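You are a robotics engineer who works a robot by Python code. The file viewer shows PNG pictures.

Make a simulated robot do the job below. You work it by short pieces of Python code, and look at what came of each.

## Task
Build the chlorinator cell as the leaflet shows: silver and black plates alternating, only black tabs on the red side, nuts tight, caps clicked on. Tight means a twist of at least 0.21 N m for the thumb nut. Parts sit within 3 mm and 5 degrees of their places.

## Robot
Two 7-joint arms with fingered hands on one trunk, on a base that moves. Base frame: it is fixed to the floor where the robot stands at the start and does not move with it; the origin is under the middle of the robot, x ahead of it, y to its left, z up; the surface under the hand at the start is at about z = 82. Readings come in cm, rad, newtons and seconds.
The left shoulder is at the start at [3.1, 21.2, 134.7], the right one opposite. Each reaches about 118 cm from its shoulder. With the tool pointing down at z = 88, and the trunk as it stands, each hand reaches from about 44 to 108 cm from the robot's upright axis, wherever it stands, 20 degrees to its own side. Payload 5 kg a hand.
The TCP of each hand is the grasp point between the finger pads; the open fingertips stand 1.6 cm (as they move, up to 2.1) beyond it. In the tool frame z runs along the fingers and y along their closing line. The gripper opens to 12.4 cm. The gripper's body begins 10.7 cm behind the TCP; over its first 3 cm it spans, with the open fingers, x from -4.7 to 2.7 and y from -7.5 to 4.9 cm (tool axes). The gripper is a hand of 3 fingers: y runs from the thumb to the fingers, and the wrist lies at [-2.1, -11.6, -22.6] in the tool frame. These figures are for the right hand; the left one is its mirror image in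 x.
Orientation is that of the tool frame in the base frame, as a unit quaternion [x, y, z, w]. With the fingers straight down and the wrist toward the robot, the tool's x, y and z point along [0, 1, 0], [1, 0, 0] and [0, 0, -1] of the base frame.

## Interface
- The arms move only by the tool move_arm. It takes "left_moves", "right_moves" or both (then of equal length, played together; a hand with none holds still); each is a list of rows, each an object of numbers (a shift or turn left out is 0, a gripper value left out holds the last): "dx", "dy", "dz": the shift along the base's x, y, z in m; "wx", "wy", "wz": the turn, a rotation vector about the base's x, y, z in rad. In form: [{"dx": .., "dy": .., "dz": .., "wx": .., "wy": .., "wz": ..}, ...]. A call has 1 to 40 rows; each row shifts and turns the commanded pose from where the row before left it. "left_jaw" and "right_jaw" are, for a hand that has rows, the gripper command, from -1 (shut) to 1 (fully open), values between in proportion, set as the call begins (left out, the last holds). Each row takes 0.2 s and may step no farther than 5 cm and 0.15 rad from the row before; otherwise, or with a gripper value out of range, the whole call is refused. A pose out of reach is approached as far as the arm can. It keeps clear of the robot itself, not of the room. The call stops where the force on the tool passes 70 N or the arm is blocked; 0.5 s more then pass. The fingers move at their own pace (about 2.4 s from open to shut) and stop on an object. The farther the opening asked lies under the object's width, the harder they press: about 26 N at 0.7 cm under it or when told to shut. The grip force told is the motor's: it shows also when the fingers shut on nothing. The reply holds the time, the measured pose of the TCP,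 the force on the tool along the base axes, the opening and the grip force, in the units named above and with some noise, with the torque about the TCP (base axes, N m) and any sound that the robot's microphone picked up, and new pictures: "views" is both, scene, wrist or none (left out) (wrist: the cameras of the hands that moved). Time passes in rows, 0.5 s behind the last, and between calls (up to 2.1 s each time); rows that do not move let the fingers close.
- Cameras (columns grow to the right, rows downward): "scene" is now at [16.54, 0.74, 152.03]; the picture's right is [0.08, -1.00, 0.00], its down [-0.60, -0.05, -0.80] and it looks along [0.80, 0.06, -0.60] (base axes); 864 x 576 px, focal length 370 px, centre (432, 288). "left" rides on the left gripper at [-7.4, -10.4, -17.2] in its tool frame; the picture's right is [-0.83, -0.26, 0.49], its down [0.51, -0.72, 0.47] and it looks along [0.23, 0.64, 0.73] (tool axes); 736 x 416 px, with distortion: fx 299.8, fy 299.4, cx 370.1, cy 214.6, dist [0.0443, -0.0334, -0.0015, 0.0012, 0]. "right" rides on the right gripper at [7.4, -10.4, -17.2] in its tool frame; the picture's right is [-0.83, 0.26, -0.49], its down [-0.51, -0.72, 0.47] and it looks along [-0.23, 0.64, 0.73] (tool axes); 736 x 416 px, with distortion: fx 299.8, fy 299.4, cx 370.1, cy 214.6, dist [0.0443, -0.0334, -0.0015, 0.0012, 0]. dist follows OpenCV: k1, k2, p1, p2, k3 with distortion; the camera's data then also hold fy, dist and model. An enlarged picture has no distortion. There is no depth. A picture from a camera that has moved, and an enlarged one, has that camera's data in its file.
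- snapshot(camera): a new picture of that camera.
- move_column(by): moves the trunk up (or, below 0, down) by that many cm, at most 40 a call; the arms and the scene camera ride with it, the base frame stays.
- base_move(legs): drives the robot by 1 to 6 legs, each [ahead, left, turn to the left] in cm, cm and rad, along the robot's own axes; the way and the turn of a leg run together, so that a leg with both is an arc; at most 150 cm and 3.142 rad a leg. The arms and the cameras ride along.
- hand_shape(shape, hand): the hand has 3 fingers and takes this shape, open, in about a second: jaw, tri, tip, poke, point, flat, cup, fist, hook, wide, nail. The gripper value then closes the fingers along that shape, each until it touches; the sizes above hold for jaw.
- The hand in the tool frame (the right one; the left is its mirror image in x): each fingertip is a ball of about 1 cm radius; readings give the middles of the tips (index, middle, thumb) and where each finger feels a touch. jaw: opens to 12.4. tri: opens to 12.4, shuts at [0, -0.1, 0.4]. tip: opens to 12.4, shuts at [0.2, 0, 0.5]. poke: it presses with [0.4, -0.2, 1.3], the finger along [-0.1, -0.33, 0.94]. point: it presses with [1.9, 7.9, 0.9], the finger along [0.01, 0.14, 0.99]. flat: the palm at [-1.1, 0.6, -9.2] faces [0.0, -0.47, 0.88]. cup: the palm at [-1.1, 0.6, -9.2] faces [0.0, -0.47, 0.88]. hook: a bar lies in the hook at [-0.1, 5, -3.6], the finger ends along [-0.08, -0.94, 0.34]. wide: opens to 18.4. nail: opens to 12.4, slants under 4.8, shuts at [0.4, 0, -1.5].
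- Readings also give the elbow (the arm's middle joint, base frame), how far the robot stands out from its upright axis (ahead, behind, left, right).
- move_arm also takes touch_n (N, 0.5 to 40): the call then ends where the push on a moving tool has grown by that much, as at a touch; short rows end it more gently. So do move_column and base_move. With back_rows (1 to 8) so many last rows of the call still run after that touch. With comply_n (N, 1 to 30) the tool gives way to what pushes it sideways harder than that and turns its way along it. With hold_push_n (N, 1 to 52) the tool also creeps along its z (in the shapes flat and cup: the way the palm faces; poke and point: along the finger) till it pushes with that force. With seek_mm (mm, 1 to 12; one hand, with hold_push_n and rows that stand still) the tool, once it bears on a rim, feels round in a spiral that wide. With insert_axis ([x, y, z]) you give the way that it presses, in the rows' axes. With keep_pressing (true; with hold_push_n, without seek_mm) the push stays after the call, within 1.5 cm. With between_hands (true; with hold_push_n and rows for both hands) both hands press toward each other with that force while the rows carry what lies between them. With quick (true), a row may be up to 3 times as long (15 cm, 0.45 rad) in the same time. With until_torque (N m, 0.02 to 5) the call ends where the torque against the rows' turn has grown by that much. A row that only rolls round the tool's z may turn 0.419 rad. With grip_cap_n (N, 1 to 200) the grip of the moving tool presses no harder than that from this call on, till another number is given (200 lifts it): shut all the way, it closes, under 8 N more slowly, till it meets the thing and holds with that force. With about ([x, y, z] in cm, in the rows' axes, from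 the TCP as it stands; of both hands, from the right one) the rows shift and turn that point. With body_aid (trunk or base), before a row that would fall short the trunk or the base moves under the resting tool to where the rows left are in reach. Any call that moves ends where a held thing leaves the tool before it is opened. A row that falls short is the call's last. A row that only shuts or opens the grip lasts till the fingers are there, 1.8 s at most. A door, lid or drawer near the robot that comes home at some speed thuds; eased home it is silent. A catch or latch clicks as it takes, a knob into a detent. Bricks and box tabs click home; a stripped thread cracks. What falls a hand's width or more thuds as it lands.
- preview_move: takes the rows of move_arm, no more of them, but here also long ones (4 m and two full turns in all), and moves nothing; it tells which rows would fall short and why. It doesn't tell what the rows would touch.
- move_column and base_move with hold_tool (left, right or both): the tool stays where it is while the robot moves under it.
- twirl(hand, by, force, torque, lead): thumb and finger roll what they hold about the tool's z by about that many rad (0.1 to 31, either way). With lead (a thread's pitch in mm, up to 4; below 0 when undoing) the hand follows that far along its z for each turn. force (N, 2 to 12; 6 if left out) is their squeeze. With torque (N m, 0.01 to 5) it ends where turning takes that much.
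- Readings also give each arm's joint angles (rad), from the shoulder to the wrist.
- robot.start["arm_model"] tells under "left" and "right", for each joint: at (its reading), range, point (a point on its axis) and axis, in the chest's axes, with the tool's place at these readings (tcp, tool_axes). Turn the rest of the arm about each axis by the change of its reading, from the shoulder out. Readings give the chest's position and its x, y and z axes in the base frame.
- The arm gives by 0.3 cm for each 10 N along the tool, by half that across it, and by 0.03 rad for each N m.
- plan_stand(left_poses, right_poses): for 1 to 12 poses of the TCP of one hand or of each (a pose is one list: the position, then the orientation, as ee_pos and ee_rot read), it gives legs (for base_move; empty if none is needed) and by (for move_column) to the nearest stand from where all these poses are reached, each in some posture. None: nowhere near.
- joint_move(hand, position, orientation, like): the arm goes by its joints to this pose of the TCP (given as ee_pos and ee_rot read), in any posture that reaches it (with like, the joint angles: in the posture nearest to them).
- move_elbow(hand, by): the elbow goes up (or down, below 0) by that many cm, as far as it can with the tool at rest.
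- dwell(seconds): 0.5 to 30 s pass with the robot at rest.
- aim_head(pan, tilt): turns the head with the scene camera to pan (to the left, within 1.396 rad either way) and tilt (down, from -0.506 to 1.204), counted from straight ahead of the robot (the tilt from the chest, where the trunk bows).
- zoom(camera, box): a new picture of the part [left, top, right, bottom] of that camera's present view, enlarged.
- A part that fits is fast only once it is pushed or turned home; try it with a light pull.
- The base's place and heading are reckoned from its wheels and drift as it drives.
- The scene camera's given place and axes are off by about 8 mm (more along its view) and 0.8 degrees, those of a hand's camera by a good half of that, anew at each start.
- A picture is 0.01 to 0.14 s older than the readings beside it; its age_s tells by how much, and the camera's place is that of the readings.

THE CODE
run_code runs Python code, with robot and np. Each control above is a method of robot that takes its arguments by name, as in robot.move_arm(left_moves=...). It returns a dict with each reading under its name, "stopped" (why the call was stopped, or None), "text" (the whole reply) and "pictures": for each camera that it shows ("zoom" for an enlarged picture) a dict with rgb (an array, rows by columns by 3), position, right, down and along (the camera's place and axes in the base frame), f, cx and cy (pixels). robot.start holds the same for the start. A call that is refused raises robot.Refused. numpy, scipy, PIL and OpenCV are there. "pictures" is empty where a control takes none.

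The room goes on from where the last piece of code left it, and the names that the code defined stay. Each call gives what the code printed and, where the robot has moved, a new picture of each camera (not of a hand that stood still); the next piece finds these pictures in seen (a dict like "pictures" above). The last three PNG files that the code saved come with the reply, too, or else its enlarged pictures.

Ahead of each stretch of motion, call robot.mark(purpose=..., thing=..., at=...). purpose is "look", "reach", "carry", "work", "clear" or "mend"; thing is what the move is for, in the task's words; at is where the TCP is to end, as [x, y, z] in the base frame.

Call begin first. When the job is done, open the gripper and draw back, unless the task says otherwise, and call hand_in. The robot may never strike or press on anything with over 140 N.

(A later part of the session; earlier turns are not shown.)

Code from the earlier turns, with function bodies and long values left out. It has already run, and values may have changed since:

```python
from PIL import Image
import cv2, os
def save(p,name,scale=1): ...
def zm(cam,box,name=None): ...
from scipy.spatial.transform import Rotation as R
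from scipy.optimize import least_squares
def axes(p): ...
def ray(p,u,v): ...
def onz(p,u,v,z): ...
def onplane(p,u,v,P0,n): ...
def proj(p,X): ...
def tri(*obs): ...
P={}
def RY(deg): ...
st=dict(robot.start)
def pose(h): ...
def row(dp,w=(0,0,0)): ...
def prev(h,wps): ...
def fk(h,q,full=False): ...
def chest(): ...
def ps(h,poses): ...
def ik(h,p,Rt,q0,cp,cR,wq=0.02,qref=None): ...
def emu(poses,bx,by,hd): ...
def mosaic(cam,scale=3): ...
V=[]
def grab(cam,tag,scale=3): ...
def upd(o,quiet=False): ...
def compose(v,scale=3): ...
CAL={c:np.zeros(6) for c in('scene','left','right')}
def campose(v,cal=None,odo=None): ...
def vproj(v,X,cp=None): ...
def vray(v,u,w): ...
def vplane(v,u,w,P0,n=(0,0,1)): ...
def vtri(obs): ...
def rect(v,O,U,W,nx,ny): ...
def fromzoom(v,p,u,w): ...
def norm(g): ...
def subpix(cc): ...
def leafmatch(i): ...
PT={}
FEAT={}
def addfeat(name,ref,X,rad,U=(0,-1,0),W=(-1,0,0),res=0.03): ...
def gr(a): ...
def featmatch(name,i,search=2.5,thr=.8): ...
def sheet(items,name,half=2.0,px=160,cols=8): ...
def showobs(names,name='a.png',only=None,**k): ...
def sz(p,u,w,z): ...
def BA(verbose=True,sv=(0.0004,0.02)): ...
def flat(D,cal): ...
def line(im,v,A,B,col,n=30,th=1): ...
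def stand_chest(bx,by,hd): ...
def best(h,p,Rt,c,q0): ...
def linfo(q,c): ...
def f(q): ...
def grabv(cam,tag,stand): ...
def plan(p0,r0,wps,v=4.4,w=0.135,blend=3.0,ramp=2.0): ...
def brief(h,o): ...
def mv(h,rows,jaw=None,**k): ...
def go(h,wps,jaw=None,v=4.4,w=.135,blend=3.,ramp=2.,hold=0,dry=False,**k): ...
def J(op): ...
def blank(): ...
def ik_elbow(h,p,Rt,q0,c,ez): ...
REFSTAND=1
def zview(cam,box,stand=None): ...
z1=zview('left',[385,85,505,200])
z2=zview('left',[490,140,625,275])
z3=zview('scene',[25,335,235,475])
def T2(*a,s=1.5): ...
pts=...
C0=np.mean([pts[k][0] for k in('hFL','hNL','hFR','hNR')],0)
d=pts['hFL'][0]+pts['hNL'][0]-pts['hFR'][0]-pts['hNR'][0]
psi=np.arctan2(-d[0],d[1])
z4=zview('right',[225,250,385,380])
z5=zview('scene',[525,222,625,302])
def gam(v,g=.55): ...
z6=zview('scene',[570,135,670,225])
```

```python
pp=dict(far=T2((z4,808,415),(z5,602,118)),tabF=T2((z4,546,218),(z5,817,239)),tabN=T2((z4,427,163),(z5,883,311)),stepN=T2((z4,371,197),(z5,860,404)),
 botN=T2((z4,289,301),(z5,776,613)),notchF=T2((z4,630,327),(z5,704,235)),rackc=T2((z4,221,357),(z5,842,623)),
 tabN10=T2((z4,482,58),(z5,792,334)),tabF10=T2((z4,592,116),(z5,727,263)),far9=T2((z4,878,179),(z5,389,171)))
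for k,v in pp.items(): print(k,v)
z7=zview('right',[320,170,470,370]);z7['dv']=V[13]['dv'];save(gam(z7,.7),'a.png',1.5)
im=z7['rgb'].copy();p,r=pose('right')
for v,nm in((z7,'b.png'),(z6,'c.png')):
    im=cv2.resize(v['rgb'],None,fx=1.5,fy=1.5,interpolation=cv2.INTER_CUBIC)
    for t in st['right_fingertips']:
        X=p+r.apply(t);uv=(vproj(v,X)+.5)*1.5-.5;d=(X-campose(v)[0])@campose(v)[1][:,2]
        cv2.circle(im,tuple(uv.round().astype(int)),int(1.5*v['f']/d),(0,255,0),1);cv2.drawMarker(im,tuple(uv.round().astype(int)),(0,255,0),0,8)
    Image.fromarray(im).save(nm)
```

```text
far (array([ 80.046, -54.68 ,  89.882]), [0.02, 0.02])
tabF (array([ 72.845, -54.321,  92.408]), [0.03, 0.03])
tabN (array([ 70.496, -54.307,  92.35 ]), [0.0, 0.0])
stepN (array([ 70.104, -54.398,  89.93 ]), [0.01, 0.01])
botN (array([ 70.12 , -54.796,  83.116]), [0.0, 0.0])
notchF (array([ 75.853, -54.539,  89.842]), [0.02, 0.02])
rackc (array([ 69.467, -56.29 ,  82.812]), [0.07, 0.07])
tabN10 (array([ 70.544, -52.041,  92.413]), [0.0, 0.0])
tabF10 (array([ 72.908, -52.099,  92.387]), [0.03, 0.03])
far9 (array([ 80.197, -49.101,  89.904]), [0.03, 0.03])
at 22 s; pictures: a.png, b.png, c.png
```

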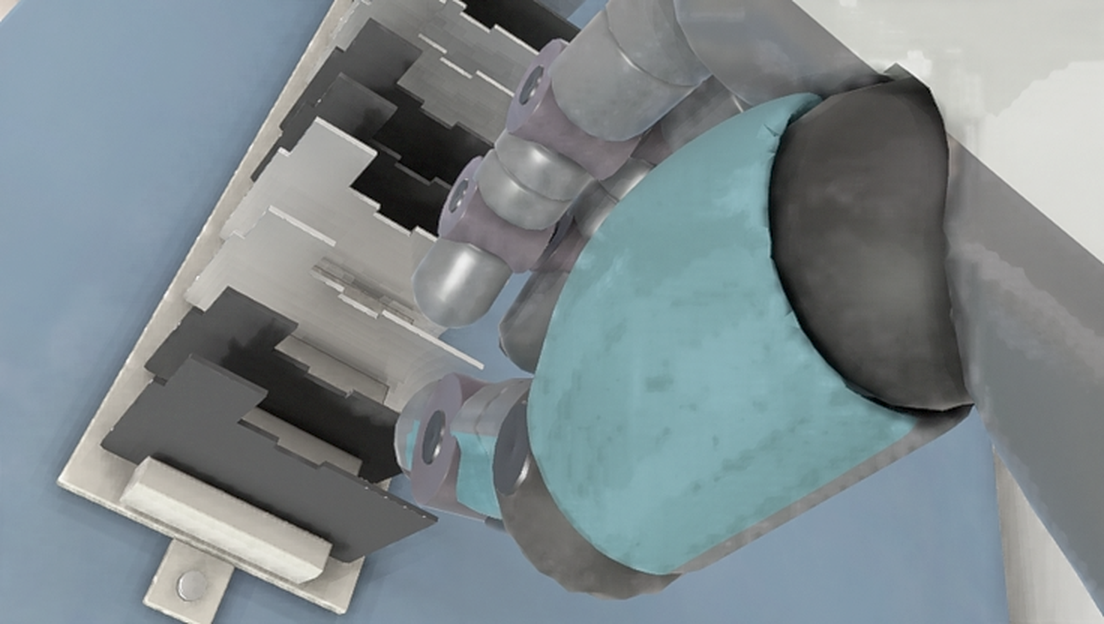

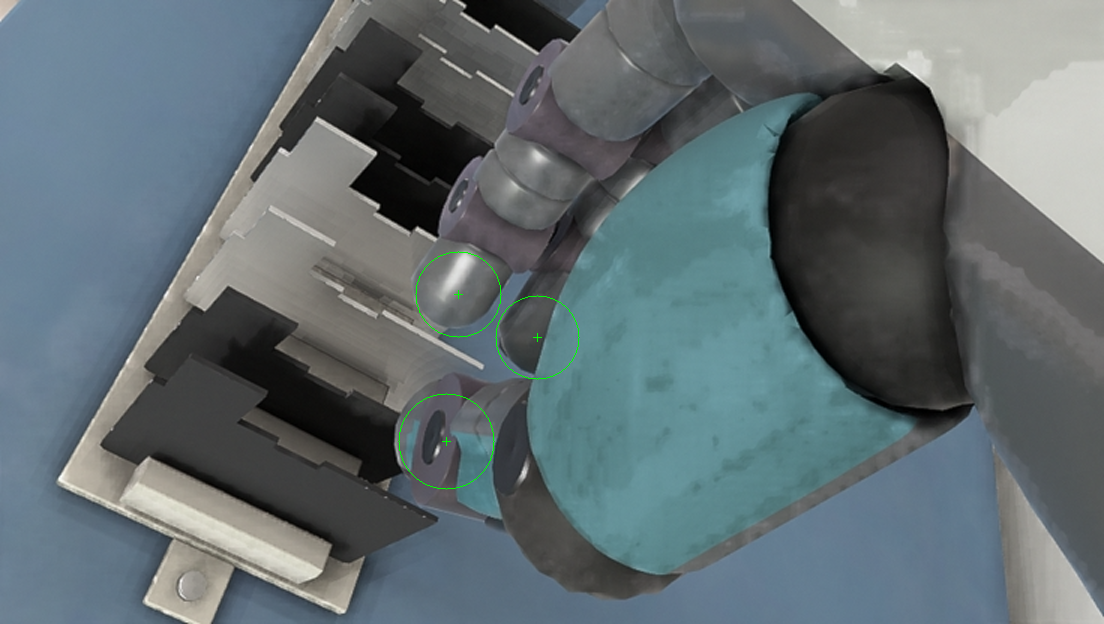

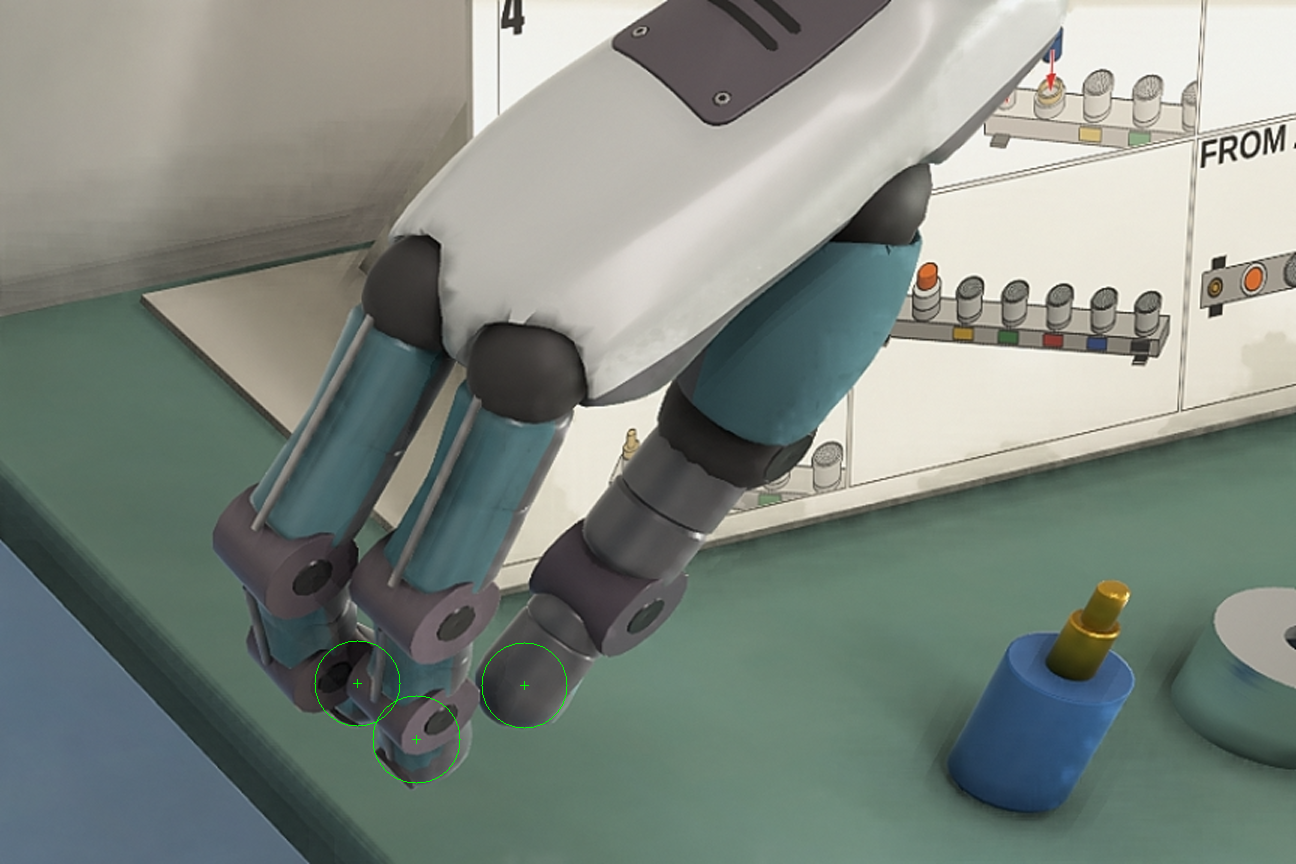

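```python
p,r=pose('right')
for k,a in dict(DIP=((z7,460,197),(z6,440,719)),PIP=((z7,532,87),(z6,456,624)),IP=((z7,434,437),(z6,647,617)),nailI=((z6,395,766),(z7,418,268))).items():
    X,e=T2(*a);print(k,r.inv().apply(X-p),e)
from scipy.ndimage import map_coordinates
PS=dict(L=4.97,H=6.97,HT=9.47,t0=-4.58,t1=-2.22,nw=.8,nd=.4,t=.2)
def outline(S=None):
    S=S or PS;L,H=S['L'],S['H']
    return np.array([(-L,0),(L,0),(L,H),(S['nw'],H),(S['nw'],H-S['nd']),(-S['nw'],H-S['nd']),(-S['nw'],H),(S['t1'],H),(S['t1'],S['HT']),(S['t0'],S['HT']),(S['t0'],H),(-L,H)])
def PR_(x): return R.from_euler('ZXY',x[3:6],degrees=True)   # yaw, lean about length, pitch ; local x=length (tab at -x), y=normal, z=up
def plate_pts(x,uvw): return np.array(x[:3])+PR_(x).apply(uvw)
def plate_hit(x,O,X,eps=.05):
    """is the segment from camera O to points X cut by the plate x ?"""
    Ri=PR_(x).inv();o=Ri.apply(O-x[:3]);q=Ri.apply(X-x[:3]);out=np.zeros(len(q),bool)
    for yy in(-PS['t']/2,PS['t']/2):
        t=(yy-o[1])/(q[:,1]-o[1]+1e-12);h=o+(q-o)*t[:,None]
        ins=(np.abs(h[:,0])<PS['L']+eps)&(h[:,2]>-eps)&((h[:,2]<PS['H']+eps)|((h[:,2]<PS['HT']+eps)&(h[:,0]>PS['t0']-eps)&(h[:,0]<PS['t1']+eps)))
        out|=ins&(t>0)&(t<1)
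    return out
def box_hit(lo,hi,o,q):
    d=q-o+1e-12;a=(np.array(lo)-o)/d;b=(np.array(hi)-o)/d;t0=np.minimum(a,b).max(1);t1=np.maximum(a,b).min(1);return (t0<t1)&(t0<.999)&(t1>0)
def cap_hit(A,B,rad,O,X):
    out=np.zeros(len(X),bool)
    for s in np.linspace(0,1,8):
        Cc=A+(B-A)*s;d=X-O;t=np.clip(((Cc-O)@d.T)/(d*d).sum(1),0,1);out|=np.linalg.norm(O+d*t[:,None]-Cc,axis=1)<rad
    return out
def hand_hit(h,s,O,X):
    p=np.array(s[h+'_ee_pos']);r=R.from_quat(s[h+'_ee_rot']);m=np.array([1 if h=='right' else -1,1,1]);t=np.array(s[h+'_fingertips']);o=r.inv().apply(O-p);q=r.inv().apply(X-p)
    caps=[(t[0],t[0]*[1,.6,1]+m*[.3,3,-4.5],1.45),(t[1],t[1]*[1,.6,1]+m*[-.3,3,-4.5],1.45),(t[2],t[2]*[1,.8,1]+[0,-2.2,-4],1.45),(t[2]*[1,.8,1]+[0,-2.2,-4],m*[1,-3.5,-11],2.1),(m*[0,3.5,-4],m*[-1,1,-11],3.2)]
    out=np.zeros(len(X),bool)
    for A,B,rad in caps: out|=cap_hit(np.array(A,float),np.array(B,float),rad,o,q)
    return out
def plate_samples(x,O,S=None,step=.25):
    """silhouette samples: (edge index, fraction, side)"""
    ol=outline(S);o=PR_(x).inv().apply(O-np.array(x[:3]));out=[]
    for i in range(len(ol)):
        A,B=ol[i],ol[(i+1)%len(ol)];ln=np.linalg.norm(B-A)
        if ln<.6: continue
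        n=np.array([B[1]-A[1],A[0]-B[0]])/ln;facing=(o[[0,2]]-A)@n>0;side=np.sign(o[1])*(-1 if facing else 1)
        k=max(2,int(ln/step));out+=[(i,f,side) for f in np.linspace(.2/ln,1-.2/ln,k)]
    return np.array(out)
def sample_xyz(x,sm,S=None,df=0):
    ol=outline(S);i=sm[:,0].astype(int);A=ol[i];B=ol[(i+1)%len(ol)];q=A+(B-A)*(sm[:,1:2]+df)
    return plate_pts(x,np.stack([q[:,0],sm[:,2]*(S or PS)['t']/2,q[:,1]],1))
def gimg(v):
    if 'g' not in v: v['g']=cv2.GaussianBlur((255*(v['rgb']/255.)**.6).astype(np.float32),(0,0),.8)
    return v['g']
def find_edges(v,uv,tan,rng,thr=2.0):
    n=np.stack([tan[:,1],-tan[:,0]],1);s=np.arange(-rng-1,rng+1.01,.5);g=gimg(v);prof=0
    for a in(-2,0,2):
        q=uv[:,None]+n[:,None]*s[None,:,None]+tan[:,None]*a
        prof=prof+np.stack([map_coordinates(g[...,c],[q[...,1],q[...,0]],order=1,mode='nearest') for c in range(3)],-1)/3
    d=np.linalg.norm(prof[:,2:]-prof[:,:-2],axis=2)/3**.5;ss=s[1:-1];k=(d*np.exp(-.5*(ss/(rng*.8))**2)).argmax(1);ar=np.arange(len(k))
    for _ in range(3):
        kk=np.clip(k,1,len(ss)-2);k=kk+np.argmax(np.stack([d[ar,kk-1],d[ar,kk],d[ar,kk+1]],1),1)-1
    ok=(k>0)&(k<len(ss)-1);k=np.clip(k,1,len(ss)-2);a,b,c_=d[ar,k-1],d[ar,k],d[ar,k+1]
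    off=ss[k]+.5*np.clip(.5*(a-c_)/(a-2*b+c_-1e-9),-1,1);H,W=g.shape[:2]
    ok&=(b>thr)&(uv[:,0]>3)&(uv[:,0]<W-4)&(uv[:,1]>3)&(uv[:,1]<H-4)
    return uv+n*off[:,None],n,ok
def fit_plate(x,views,occ,prior=None,rngs=(.25,.15,.08,.05),free=None):
    x=np.array(x,float);x0=x.copy();prior=np.array([1,1,1,3,5,3.] if prior is None else prior)
    for rg_ in rngs:
        D=[]
        for v in views:
            cp_=campose(v);sm=plate_samples(x,cp_[0]);X=sample_xyz(x,sm);keep=~occ(v,cp_[0],X);sm=sm[keep];X=X[keep]
            if len(sm)<3: continue
            uv=vproj(v,X,cp_);t=vproj(v,sample_xyz(x,sm,df=.01),cp_)-uv;t/=np.linalg.norm(t,axis=1)[:,None]
            pxcm=v['f']/np.mean((X-cp_[0])@cp_[1][:,2]);e,n,ok=find_edges(v,np.nan_to_num(uv),np.nan_to_num(t),max(2,rg_*pxcm))
            if ok.sum()>2: D.append((v,cp_,sm[ok],e[ok],n[ok],pxcm))
        def f(y): 
            a=np.concatenate([((vproj(v,sample_xyz(y,sm),cp_)-e)*n).sum(1)/pxcm for v,cp_,sm,e,n,pxcm in D]);sc=max(.015,rg_/5)
            return np.r_[np.sign(a)*np.sqrt(np.log1p((a/sc)**2))*.5,(y-x0)/prior]
        s=least_squares(f,x,x_scale=[.1,.1,.1,1,1,1]);x=s.x
    rr=[np.abs(((vproj(v,sample_xyz(x,sm),cp_)-e)*n).sum(1)/pxcm) for v,cp_,sm,e,n,pxcm in D]
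    return x,[(len(a),round(float(np.median(a)),3)) for a in rr],D
def draw_plate(im,v,x,s=1,col=(0,255,0),occ=None):
    cp_=campose(v);sm=plate_samples(x,cp_[0],step=.3);X=sample_xyz(x,sm)
    if occ: X=X[~occ(v,cp_[0],X)]
    for u in (vproj(v,X,cp_)+.5)*s-.5:
        if np.isfinite(u).all(): cv2.circle(im,tuple(np.round(u*16).astype(int)),14,col,-1,cv2.LINE_AA,4)
def big(v,s=1.5,g=.7): return cv2.resize(gam(v,g)['rgb'],None,fx=s,fy=s,interpolation=cv2.INTER_CUBIC)
z8=zview('scene',[448,232,592,328]);z8['dv']=V[14]['dv']
z9=zview('scene',[500,222,620,302]);z9['dv']=V[14]['dv']
RKY=-1.6;rdir=np.array([np.sin(np.radians(RKY)),-np.cos(np.radians(RKY)),0])
for v in(z4,z7,z8,z9): v['st']=dict(st)
Q=P['s_rack3'];qv=dict(cam='scene',rgb=Q['rgb'],f=Q['f'],cx=Q['cx']-.5,cy=Q['cy']-.5,p0=np.array(Q['position']),R0=axes(Q),stand=1,dv=V[12]['dv'])
botpx=[(133,488),(201,469),(267,449),(332,432),(396,414),(460,395),(523,377),(584,361),(645,344),(704,326),(762,309)]
farpx=[(62,215),(129,198),(195,181),(261,165),(325,149),(388,133),(450,118),(500,105),(572,87),(631,72),(679,61)]
RACK=[]
for b_,f_ in zip(botpx,farpx):
    Bn=vplane(qv,*b_,82.95);F=vplane(qv,*f_,89.9);c_=Bn+R.from_euler('z',RKY,degrees=True).apply([4.97,0,0])
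    off=R.from_euler('z',-RKY,degrees=True).apply(F-c_);RACK.append(np.r_[c_,RKY,-np.degrees(off[1]/6.95),0]);print(RACK[-1],off)
```

```text
DIP [ 2.012  2.643 -1.317] [0.02, 0.02]
PIP [ 2.335  3.668 -4.285] [0.03, 0.03]
IP [ 1.288 -2.9   -2.196] [0.04, 0.04]
nailI [1.324 2.189 0.931] [0.34, 0.34]
[ 76.033 -23.871  82.95   -1.6     2.261   0.   ] [ 4.816 -0.274  6.95 ]
[ 75.933 -26.999  82.95   -1.6     2.024   0.   ] [ 4.842 -0.246  6.95 ]
[ 75.911 -30.119  82.95   -1.6     1.923   0.   ] [ 4.805 -0.233  6.95 ]
[ 75.756 -33.172  82.95   -1.6     2.532   0.   ] [ 4.846 -0.307  6.95 ]
[ 75.664 -36.255  82.95   -1.6     2.608   0.   ] [ 4.852 -0.316  6.95 ]
[ 75.62  -39.413  82.95   -1.6     2.108   0.   ] [ 4.821 -0.256  6.95 ]
[ 75.541 -42.549  82.95   -1.6     1.554   0.   ] [ 4.783 -0.189  6.95 ]
[ 75.391 -45.585  82.95   -1.6    -2.576   0.   ] [4.878 0.313 6.95 ]
[ 75.29  -48.696  82.95   -1.6     2.135   0.   ] [ 4.892 -0.259  6.95 ]
[ 75.271 -51.803  82.95   -1.6     1.88    0.   ] [ 4.839 -0.228  6.95 ]
[ 75.216 -54.879  82.95   -1.6    -2.966   0.   ] [4.748 0.36  6.95 ]
at 22 s; pictures: 248_zoom.png, 249_zoom.png
```

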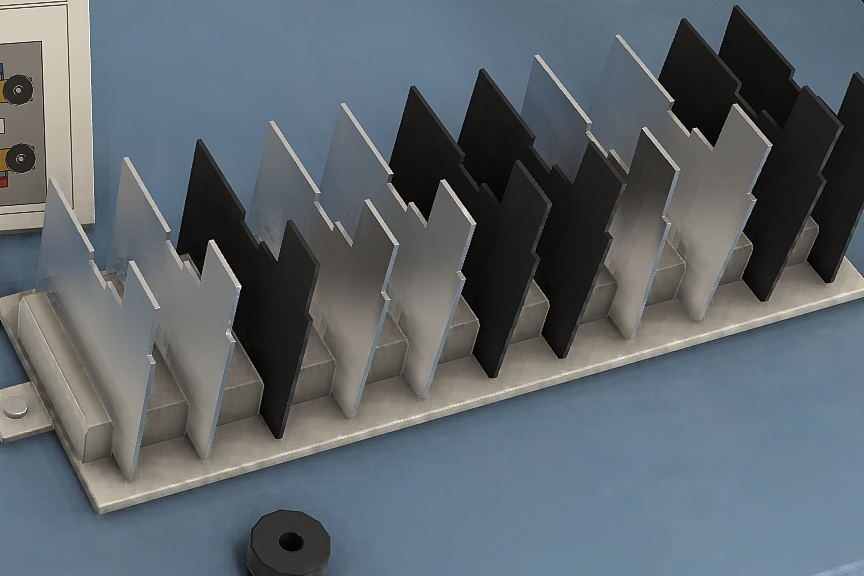

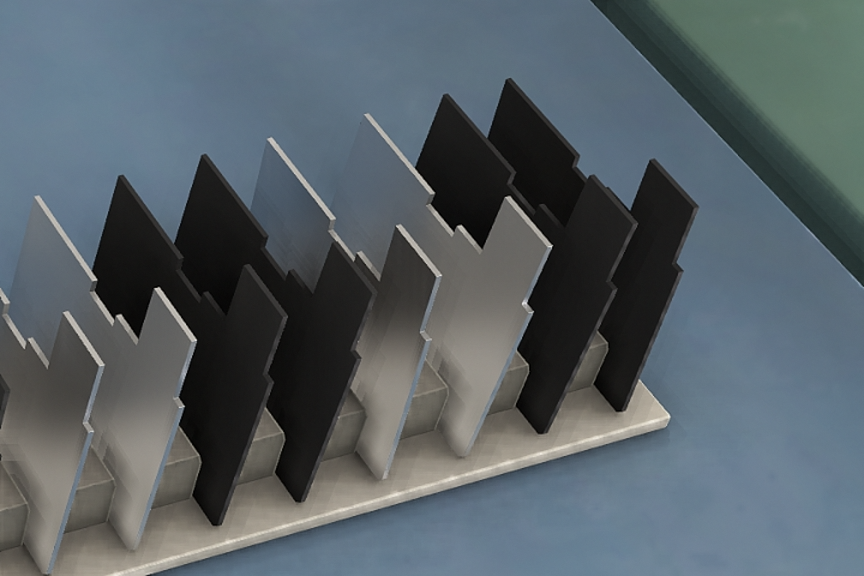

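```python
INRACK=set(range(11));RC=np.array([75.6,-39.4,0]);Rrk=R.from_euler('z',RKY,degrees=True)
def rack_occ(k):
    def occ(v,O,X):
        out=hand_hit('right',v['st'],O,X) if v['cam']!='scene' or v.get('tag')!='start' else np.zeros(len(X),bool)
        for j in INRACK:
            if j!=k: out|=plate_hit(RACK[j],O,X)
        out|=box_hit((-3.6,-17.2,82),(3.6,17.2,85.05),Rrk.inv().apply(O-RC),Rrk.inv().apply(X-RC))
        out|=X[:,2]<83.15
        return out
    return occ
for k in range(11): RACK[k][0]-=.08
vs=[z8,z9,z4,z7,V[11]]
for it in range(2):
  for k in range(11):
    RACK[k][2]=82.95;RACK[k][5]=0
    x,e,D=fit_plate(RACK[k],vs,rack_occ(k),prior=[.3,.2,.1,1,2,.2],rngs=(.15,.08,.05) if it==0 else (.06,.04));RACK[k]=x
    if it: print(k+1,x,e)
for v,nm in((z8,'a.png'),(z4,'b.png'),(z7,'c.png')):
    im=big(v)
    for k in range(11): draw_plate(im,v,RACK[k],1.5,occ=rack_occ(k))
    Image.fromarray(im).save(nm)
```

```text
1 [ 75.989 -23.89   82.887  -1.486   2.426  -0.072] [(104, 0.005), (90, 0.012)]
2 [ 75.903 -26.986  82.884  -1.443   2.488  -0.038] [(106, 0.007), (95, 0.011)]
3 [ 75.762 -30.05   82.864  -1.685   2.688   0.108] [(104, 0.006), (7, 0.006), (3, 0.035), (107, 0.005)]
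4 [ 75.712 -33.186  82.886  -1.485   2.434  -0.067] [(102, 0.004), (68, 0.004), (19, 0.052), (101, 0.014)]
5 [ 75.586 -36.251  82.882  -1.624   2.719   0.087] [(100, 0.005), (100, 0.004), (26, 0.024), (104, 0.01)]
6 [ 75.507 -39.35   82.877  -1.569   2.699   0.067] [(99, 0.005), (98, 0.004), (67, 0.045), (108, 0.004)]
7 [ 75.425 -42.457  82.873  -1.557   2.642   0.095] [(93, 0.004), (94, 0.005), (66, 0.047), (108, 0.003)]
8 [ 75.325 -45.556  82.879  -1.615  -2.475   0.126] [(95, 0.005), (95, 0.007), (67, 0.053), (95, 0.004)]
9 [ 75.225 -48.654  82.907  -1.548   2.533   0.086] [(93, 0.006), (88, 0.005), (38, 0.019), (65, 0.014), (86, 0.027)]
10 [ 75.121 -51.7    82.906  -1.588   2.871   0.153] [(94, 0.008), (95, 0.01), (73, 0.012), (73, 0.011)]
11 [ 75.049 -54.848  82.88   -1.772  -2.556   0.117] [(57, 0.005), (87, 0.005), (94, 0.014), (93, 0.018)]
at 22 s; pictures: a.png, b.png, c.png
```

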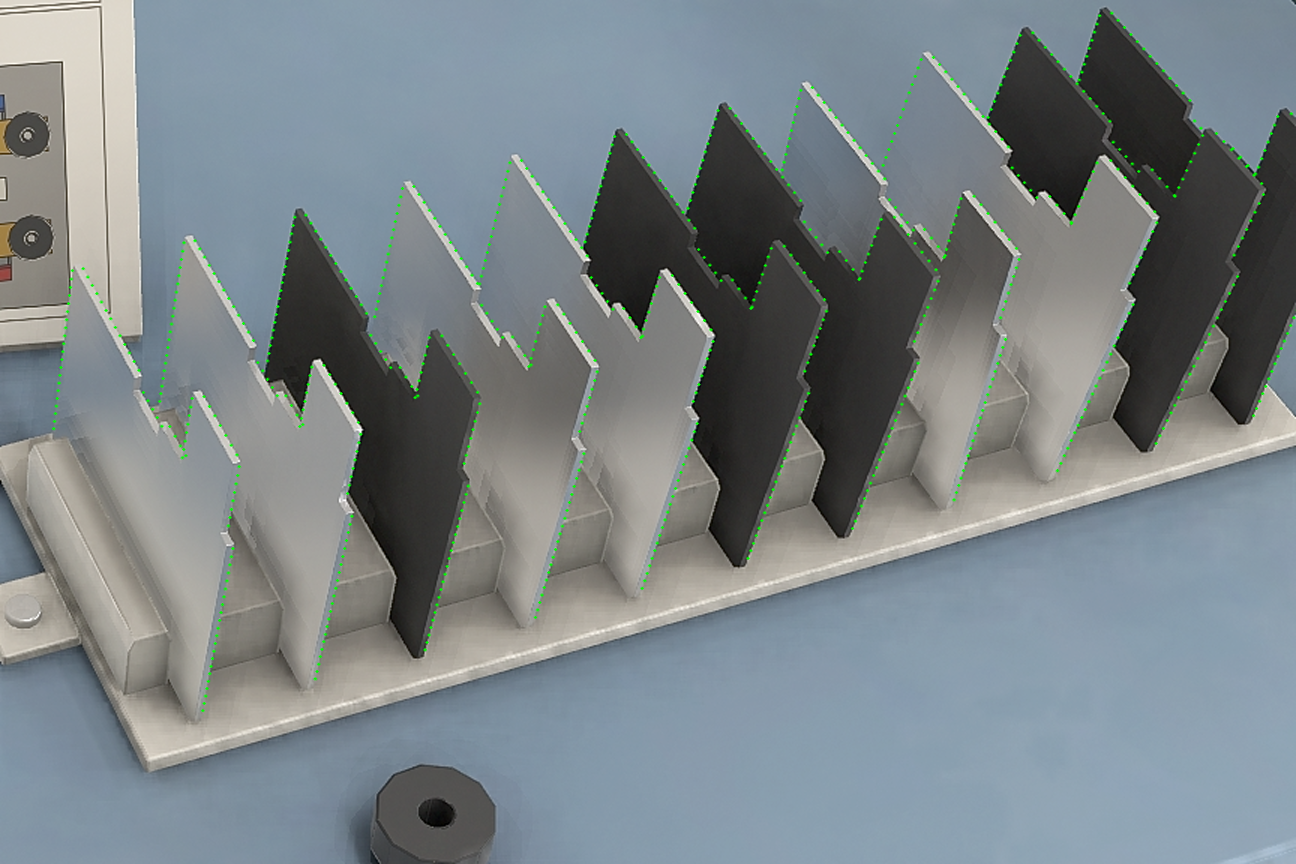

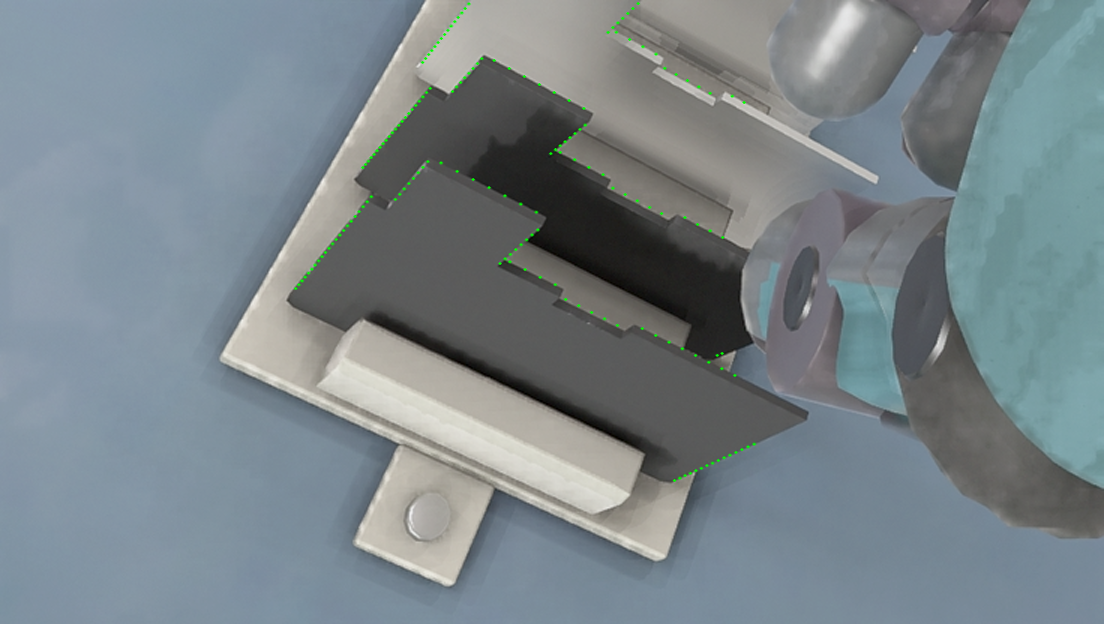

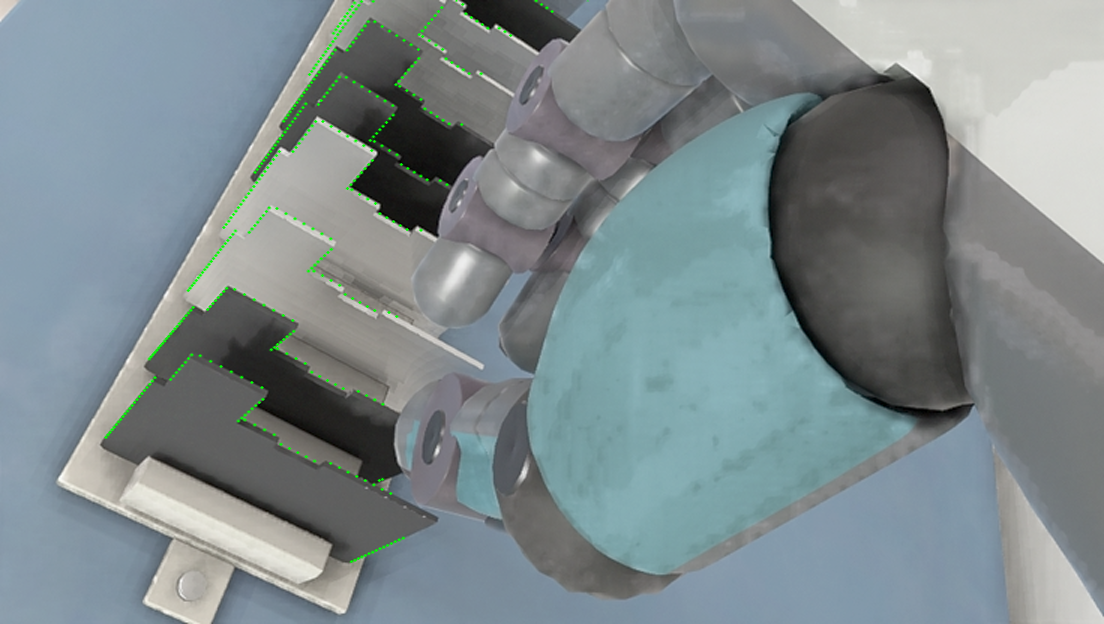

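```python
ks=np.arange(11);sl=np.array([plate_pts(x,[0,0,1.05]) for x in RACK]);cf=np.polyfit(ks,sl[:,:2],1);print(cf,np.abs(sl[:,:2]-(ks[:,None]*cf[0]+cf[1])).max(0))
RKY=np.degrees(np.arctan2(cf[0][0],-cf[0][1]));print(RKY);ZR=82.88
def rack_grasp(k,u,rev=False,depth=.8):
    c_=k*cf[0]+cf[1];Z=R.from_euler('z',RKY,degrees=True);r=RY(RKY+(-90 if rev else 90))
    p=np.r_[c_,ZR+PS['H']-depth+.33]+Z.apply([u,0,0])+r.apply([0,.05,0]);return p,r
UP=np.array([0,0,1.])
g,rg=rack_grasp(9,.4);print(g)
robot.mark(purpose='reach',thing='black plate',at=g.tolist())
go('right',[(g+UP*6,rg),(g+UP*2.4,rg)],jaw=J(.7),v=2.5)
z=zview('right',[290,200,450,370]);save(gam(z,.7),'a.png',1.5)
z=zview('scene',[530,200,630,290]);save(gam(z,.7),'b.png',1.2)
```

```text
[[ -0.094  -3.089]
 [ 75.979 -23.943]] [0.028 0.055]
-1.7399520410038811
[ 75.536 -51.706  89.38 ]
t 23.5 right [ 75.42 -51.6   91.68] ypr [88.17  0.    0.11] F [-0.9, -0.7, 0.1] T [0.0, 0.01, 0.03] open 0.63 grip 0.1 q [-0.192, 1.159, 0.49, 1.384, 1.847, -1.525, -1.585] elbow [33.18, -59.49, 117.59] right joints allow a turn about the tool's z of: [3.142, -1.745]
at 23 s; pictures: scene, right, a.png, b.png
```

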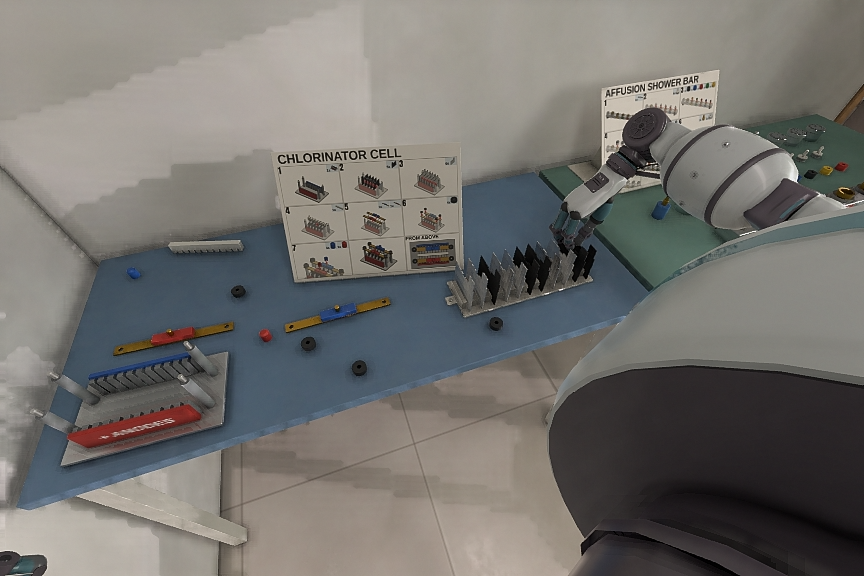

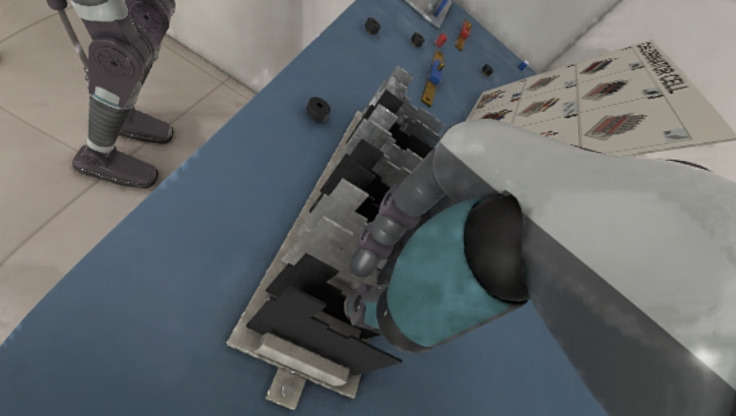

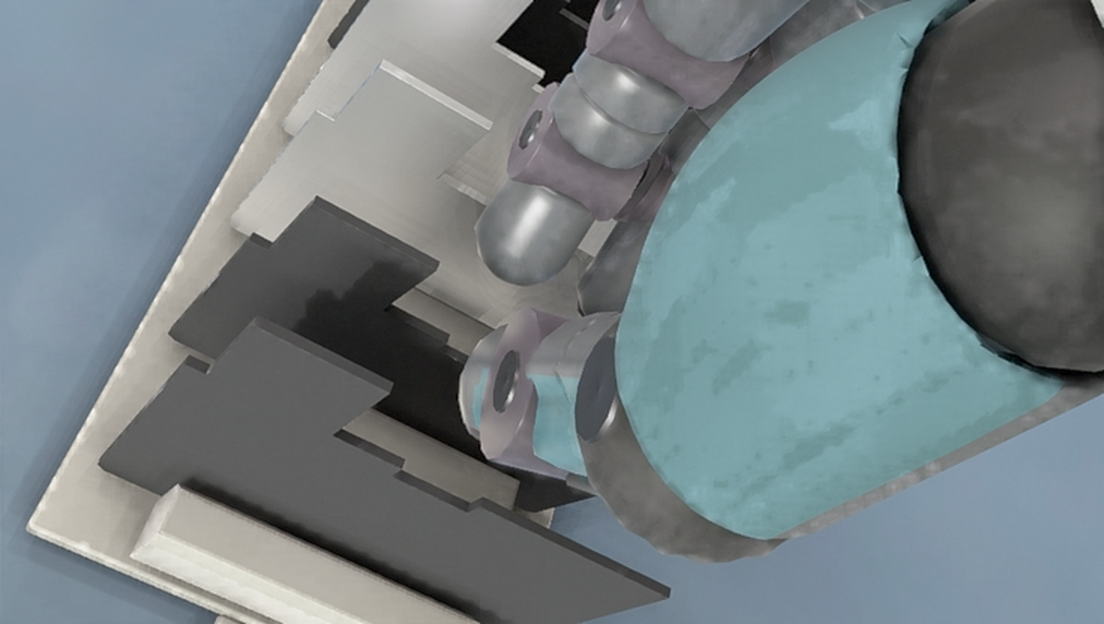

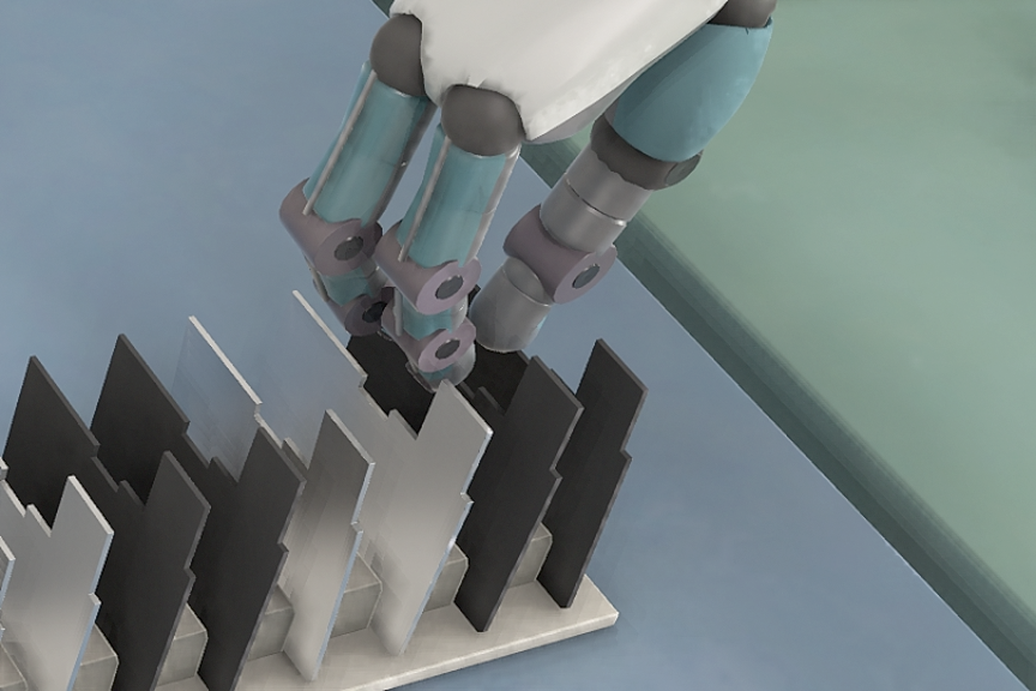

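```python
o=robot.snapshot(camera='right');print(o.keys(),o['text'])
def tcp_from_cam(h,pic):
    v=[v for v in V if v['cam']==h][-1];p=np.array(v['st'][h+'_ee_pos']);r=R.from_quat(v['st'][h+'_ee_rot'])
    return r.inv().apply(v['p0']-p),r.inv().as_matrix()@v['R0']
for v in V:
    if v['cam']=='right':
        p=np.array(v['st']['right_ee_pos']);r=R.from_quat(v['st']['right_ee_rot']);print(v['tag'],r.inv().apply(v['p0']-p),(r.inv()*R.from_matrix(v['R0'])).as_rotvec(degrees=True))
pic=o['pictures']['right'];p,r=pose('right');print(r.inv().apply(pic['position']-p),(r.inv()*R.from_matrix(axes(pic))).as_rotvec(degrees=True));blank()
```

```text
dict_keys(['stopped', 'text', 'taken', 'pictures']) taken
start [  7.434 -10.486 -17.014] [-31.942  48.753 144.109]
stand1 [  7.345 -10.312 -17.14 ] [-31.765  48.833 144.001]
r1 [  7.294 -10.374 -17.135] [-31.605  48.736 144.214]
r2 [  7.48  -10.288 -17.246] [-31.704  48.826 144.088]
[  7.567 -10.337 -17.135] [-31.76   48.863 144.277]
at 23 s; pictures: a.png
```

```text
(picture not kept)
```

```python
def cmp(h,pic,s):
    p=np.array(s[h+'_ee_pos']);r=R.from_quat(s[h+'_ee_rot']);a,b=fk(h,s[h+'_joint angles']);c0=np.array(s['chest position']);cr=np.array(s['chest axes']).T
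    pf=c0+cr@a;rf=R.from_matrix(cr@b)
    print(h,'vs TCP',r.inv().apply(pic['position']-p),(r.inv()*R.from_matrix(axes(pic))).as_rotvec(degrees=True),'vs FK',rf.inv().apply(pic['position']-pf),'FK-TCP',pf-p)
for h in('left','right'): cmp(h,robot.start['pictures'][h],robot.start)
for v in V:
    if v['cam']!='scene': cmp(v['cam'],dict(position=v['p0'],right=v['R0'][:,0],down=v['R0'][:,1],along=v['R0'][:,2]),v['st'])
for h in('left','right'):
    for _ in range(2): cmp(h,robot.snapshot(camera=h)['pictures'][h],st)
cmp('right',seen['right'],st) if 'right' in seen else None
print(st['right_ee_pos'],st['right_ee_rot'],st['left_ee_pos'],st['robot x, y, heading'],st['chest position']);blank()
```

```text
left vs TCP [ -7.25 -10.26 -17.31] [ -31.765  -48.684 -144.282] vs FK [ -7.234 -10.31  -17.354] FK-TCP [ 0.017 -0.02  -0.066]
right vs TCP [  7.434 -10.486 -17.014] [-31.942  48.753 144.109] vs FK [  7.489 -10.495 -16.964] FK-TCP [ 0.012 -0.091  0.068]
left vs TCP [ -7.25 -10.26 -17.31] [ -31.765  -48.684 -144.282] vs FK [ -7.234 -10.31  -17.354] FK-TCP [ 0.017 -0.02  -0.066]
right vs TCP [  7.434 -10.486 -17.014] [-31.942  48.753 144.109] vs FK [  7.489 -10.495 -16.964] FK-TCP [ 0.012 -0.091  0.068]
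left vs TCP [ -7.277 -10.173 -17.233] [ -31.871  -48.744 -144.019] vs FK [ -7.29  -10.222 -17.253] FK-TCP [ 0.051  0.019 -0.02 ]
left vs TCP [ -7.312 -10.154 -17.382] [ -31.872  -48.595 -144.205] vs FK [ -7.293 -10.266 -17.246] FK-TCP [0.118 0.045 0.125]
left vs TCP [ -7.462 -10.289 -17.317] [ -31.627  -48.939 -144.166] vs FK [ -7.538 -10.176 -17.155] FK-TCP [-0.096  0.103  0.145]
left vs TCP [ -7.484 -10.327 -17.392] [ -32.02   -49.038 -144.029] vs FK [ -7.496 -10.39  -17.261] FK-TCP [-0.018  0.186  0.107]
right vs TCP [  7.345 -10.312 -17.14 ] [-31.765  48.833 144.001] vs FK [  7.493 -10.46  -17.173] FK-TCP [ 0.178 -0.086 -0.042]
right vs TCP [  7.294 -10.374 -17.135] [-31.605  48.736 144.214] vs FK [  7.401 -10.539 -17.146] FK-TCP [ 0.166  0.016 -0.018]
right vs TCP [  7.48  -10.288 -17.246] [-31.704  48.826 144.088] vs FK [  7.599 -10.326 -17.312] FK-TCP [ 0.123  0.034 -0.065]
left vs TCP [ -7.444 -10.18  -17.203] [ -31.735  -48.632 -144.17 ] vs FK [ -7.499 -10.388 -17.212] FK-TCP [ 0.057  0.18  -0.081]
left vs TCP [ -7.444 -10.18  -17.203] [ -31.735  -48.632 -144.17 ] vs FK [ -7.499 -10.388 -17.212] FK-TCP [ 0.057  0.18  -0.081]
right vs TCP [  7.567 -10.337 -17.135] [-31.76   48.863 144.277] vs FK [  7.692 -10.329 -17.148] FK-TCP [ 0.117 -0.029 -0.028]
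right vs TCP [  7.567 -10.337 -17.135] [-31.76   48.863 144.277] vs FK [  7.692 -10.329 -17.148] FK-TCP [ 0.117 -0.029 -0.028]
right vs TCP [  7.567 -10.337 -17.135] [-31.76   48.863 144.277] vs FK [  7.692 -10.329 -17.148] FK-TCP [ 0.117 -0.029 -0.028]
[75.42, -51.6, 91.68] [0.016, 1.0, 0.0, -0.001] [49.09, 45.74, 100.21] [12.18, 2.96, 0.35] [13.42, 3.45, 135.39]
at 23 s; pictures: a.png
```

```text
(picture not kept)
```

```python
def addview(cam,tag):
    i=grabv(cam,tag,REFSTAND);n=leafmatch(i);m=[k for k in FEAT if featmatch(k,i,search=.6,thr=.88)];print(i,cam,tag,n,m);return i
for cam in('right','left','scene'): addview(cam,'r3')
import copy
MOUNT={}
for h in('left','right'):
    vv=[v for v in V if v['cam']==h]
    MOUNT[h]=(np.mean([R.from_quat(v['st'][h+'_ee_rot']).inv().apply(v['p0']-v['st'][h+'_ee_pos']) for v in vv],0),R.concatenate([R.from_quat(v['st'][h+'_ee_rot']).inv()*R.from_matrix(v['R0']) for v in vv]).mean())
for v in V: v['given']=(v['p0'].copy(),v['R0'].copy())
def usepose(mode):
    for v in V:
        h=v['cam']
        if h=='scene': continue
        if mode=='given': v['p0'],v['R0']=v['given']
        else:
            r=R.from_quat(v['st'][h+'_ee_rot']);v['p0']=np.array(v['st'][h+'_ee_pos'])+r.apply(MOUNT[h][0]);v['R0']=(r*MOUNT[h][1]).as_matrix()
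for mode in('tcp','given'):
    usepose(mode);BA(verbose=False,sv=(.002,.1));print(mode,{c:(np.degrees(x[:3]),x[3:]) for c,x in CAL.items()},PT['bB1'],PT['bR1'])
    for i,v in enumerate(V): print('  ',i,v['cam'],np.degrees(v['dv'][:3]),v['dv'][3:])
blank()
```

```text
15 right r3 46 ['bB1', 'bB2', 'bR2', 'n2', 'n3', 'n1', 'n4']
16 left r3 0 ['bB1', 'bR1', 'bR2', 'n2', 'n1']
17 scene r3 58 ['bB1', 'bB2', 'bR1', 'bR2', 'n2', 'n3', 'n1', 'n4', 'bolt']
tcp {'scene': (array([-0.502,  0.055,  0.331]), array([ 0.592,  0.375, -0.198])), 'left': (array([-0.139,  0.168, -0.498]), array([ 0.156, -0.424,  0.544])), 'right': (array([ 0.064,  0.091, -0.038]), array([ 0.375, -0.258,  0.797]))} [81.421 14.903 82.62 ] [88.252 49.502 82.616]
   0 scene [-0.     0.003 -0.002] [ 0.025 -0.001  0.   ]
   1 left [-0.059  0.023 -0.074] [ 0.002  0.031 -0.007]
   2 right [-0.037  0.063 -0.004] [-0.038  0.045  0.001]
   3 scene [-0.012 -0.02   0.003] [-0.03   0.033 -0.002]
   4 scene [0.012 0.019 0.01 ] [-0.007 -0.024 -0.002]
   5 left [-0.042 -0.023  0.043] [ 0.076 -0.032 -0.076]
   6 left [-0.104  0.033  0.002] [ 0.065 -0.004 -0.013]
   7 left [ 0.09   0.07  -0.082] [-0.094 -0.048  0.089]
   8 scene [-0.006  0.008  0.002] [-0.02   0.002 -0.001]
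   9 left [ 0.093 -0.081  0.013] [-0.01  0.07  0.03]
   10 right [ 0.044 -0.016 -0.051] [ 0.083 -0.075 -0.067]
   11 right [-0.013 -0.055  0.014] [0.012 0.002 0.028]
   12 scene [-0.005 -0.002  0.001] [-0.019 -0.006  0.001]
   13 right [ 0.035 -0.003  0.026] [-0.042  0.043 -0.031]
   14 scene [-0.01  -0.002  0.   ] [-0.017 -0.009 -0.   ]
   15 right [-0.019  0.027  0.009] [ 0.014 -0.008  0.067]
   16 left [-0.001  0.005  0.019] [ 0.012 -0.013 -0.021]
   17 scene [-0.011 -0.002  0.005] [-0.013 -0.006  0.002]
given {'scene': (array([-0.52 ,  0.073,  0.366]), array([ 0.581,  0.282, -0.315])), 'left': (array([-0.157,  0.154, -0.46 ]), array([ 0.139, -0.486,  0.389])), 'right': (array([0.045, 0.1  , 0.018]), array([ 0.398, -0.321,  0.666]))} [81.398 14.869 82.767] [88.262 49.46  82.763]
   0 scene [ 0.001 -0.012 -0.009] [0.024 0.013 0.003]
   1 left [0.033 0.017 0.007] [ 0.047 -0.017 -0.   ]
   2 right [ 0.035 -0.034  0.034] [0.027 0.035 0.1  ]
   3 scene [ 0.011 -0.046  0.001] [-0.039  0.06   0.004]
   4 scene [-0.001  0.016 -0.01 ] [-0.038 -0.01   0.004]
   5 left [-0.062  0.025 -0.085] [ 0.044 -0.063  0.01 ]
   6 left [-0.017  0.064 -0.   ] [ 0.046 -0.057 -0.017]
   7 left [-0.025 -0.025 -0.007] [-0.111  0.038  0.013]
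   8 scene [-0.009  0.02   0.01 ] [-0.018 -0.006 -0.003]
   9 left [-0.015 -0.016  0.001] [ 0.015  0.    -0.056]
   10 right [-0.023 -0.013  0.045] [ 0.038 -0.084 -0.076]
   11 right [ 0.006  0.043 -0.036] [-0.048  0.099  0.046]
   12 scene [-0.008  0.009  0.009] [-0.017 -0.014 -0.001]
   13 right [-0.008  0.019  0.072] [-0.02  -0.002 -0.126]
   14 scene [-0.013  0.009  0.008] [-0.015 -0.017 -0.003]
   15 right [-0.003  0.001 -0.112] [ 0.097 -0.008  0.069]
   16 left [ 0.061 -0.041  0.01 ] [-0.022  0.045  0.034]
   17 scene [-0.014  0.009  0.013] [-0.012 -0.014  0.   ]
at 23 s; pictures: a.png
```

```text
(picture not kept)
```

```python
def avgpose(v):
    h=v['cam']
    if h=='scene': return
    if 'given' not in v: v['given']=(v['p0'].copy(),v['R0'].copy())
    r=R.from_quat(v['st'][h+'_ee_rot']);v['p0']=(v['given'][0]+np.array(v['st'][h+'_ee_pos'])+r.apply(MOUNT[h][0]))/2
    v['R0']=R.concatenate([R.from_matrix(v['given'][1]),r*MOUNT[h][1]]).mean().as_matrix()
for v in V: avgpose(v)
BA(verbose=False,sv=(.0008,.045));print({c:(np.degrees(x[:3]),x[3:]) for c,x in CAL.items()},PT['bB1'],PT['bR1'])
_zv=zview
def zview(cam,box):
    v=_zv(cam,box);v['st']={k:x for k,x in st.items() if k not in('pictures','arm_model')};avgpose(v);return v
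o=go('right',[(g,rg)],v=.5,ramp=0,touch_n=8)
if not o['stopped']:
    o=mv('right',[row((0,0,0))]*2,jaw=-1)
print(o['text'])
z=zview('right',[260,220,430,390]);save(gam(z,.7),'a.png',1.5)
z=zview('scene',[530,210,630,300]);save(gam(z,.7),'b.png',1.2)
```

```text
{'scene': (array([-0.508,  0.059,  0.358]), array([ 0.601,  0.317, -0.219])), 'left': (array([-0.146,  0.164, -0.489]), array([ 0.176, -0.487,  0.486])), 'right': (array([ 0.067,  0.101, -0.007]), array([ 0.413, -0.292,  0.76 ]))} [81.43  14.873 82.713] [88.273 49.452 82.708]
t 25.1 right [ 75.62 -51.75  90.07] ypr [88.17 -0.11  0.  ] F [0.2, 0.3, 1.7] T [0.07, -0.07, -0.02] open 0.62 grip 0.1 q [-0.162, 1.15, 0.45, 1.358, 1.841, -1.515, -1.609] elbow [33.31, -58.89, 117.08] right joints allow a turn about the tool's z of: [3.142, -1.745] stopped in row 5 (right hand): the force on the tool changed by as much as was asked; the commanded pose now lies on the row's line, as far along as the tool got
t: 25.1
left_ee_pos: [49.05, 45.72, 100.17]
left_ee_rot: [0.347, 0.905, -0.166, 0.183]
left_contact_force: [-0.4, -0.1, 0.0]
left_torque: [-0.03, 0.03, 0.02]
left_opening: 12.37
left_finger_force: 0.0
left_shape: jaw
left_fingertips: [[-0.83, 7.08, 0.36], [1.57, 7.1, 0.55], [-0.08, -7.13, 0.17]]
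left_joint angles: [0.209, 0.353, 0.25, 2.431, 0.565, -1.778, 0.824]
left_elbow: [3.69, 41.06, 90.49]
right_ee_pos: [75.62, -51.75, 90.07]
right_ee_rot: [0.016, 1.0, 0.001, 0.0]
right_contact_force: [0.2, 0.3, 1.7]
right_torque: [0.07, -0.07, -0.02]
right_opening: 0.62
right_finger_force: 0.1
right_shape: jaw
right_fingertips: [[0.76, 1.31, 0.45], [-1.5, 1.28, 0.51], [0.0, -1.46, 0.4]]
right_touch: [-, [-1.6, 3.18, 0.52], -]
right_joint angles: [-0.162, 1.15, 0.45, 1.358, 1.841, -1.515, -1.609]
right_elbow: [33.31, -58.89, 117.08]
right joints allow a turn about the tool's z of: [3.142, -1.745]
trunk travel left (down, up): [-53.2, 3.1]
robot x, y, heading: [12.18, 2.96, 0.35]
stands out: [57.3, 26.0, 46.5, 91.7]
chest position: [13.41, 3.47, 135.36]
chest axes: [[0.9124, 0.3307, -0.241], [-0.3408, 0.9401, -0.0002], [0.2265, 0.0823, 0.9705]]
head pan, tilt: [-0.702, 0.848]
stops so far: 1
stopped in row 5 (right hand): the force on the tool changed by as much as was asked; the commanded pose now lies on the row's line, as far along as the tool got
at 25 s; pictures: scene, right, a.png, b.png
```

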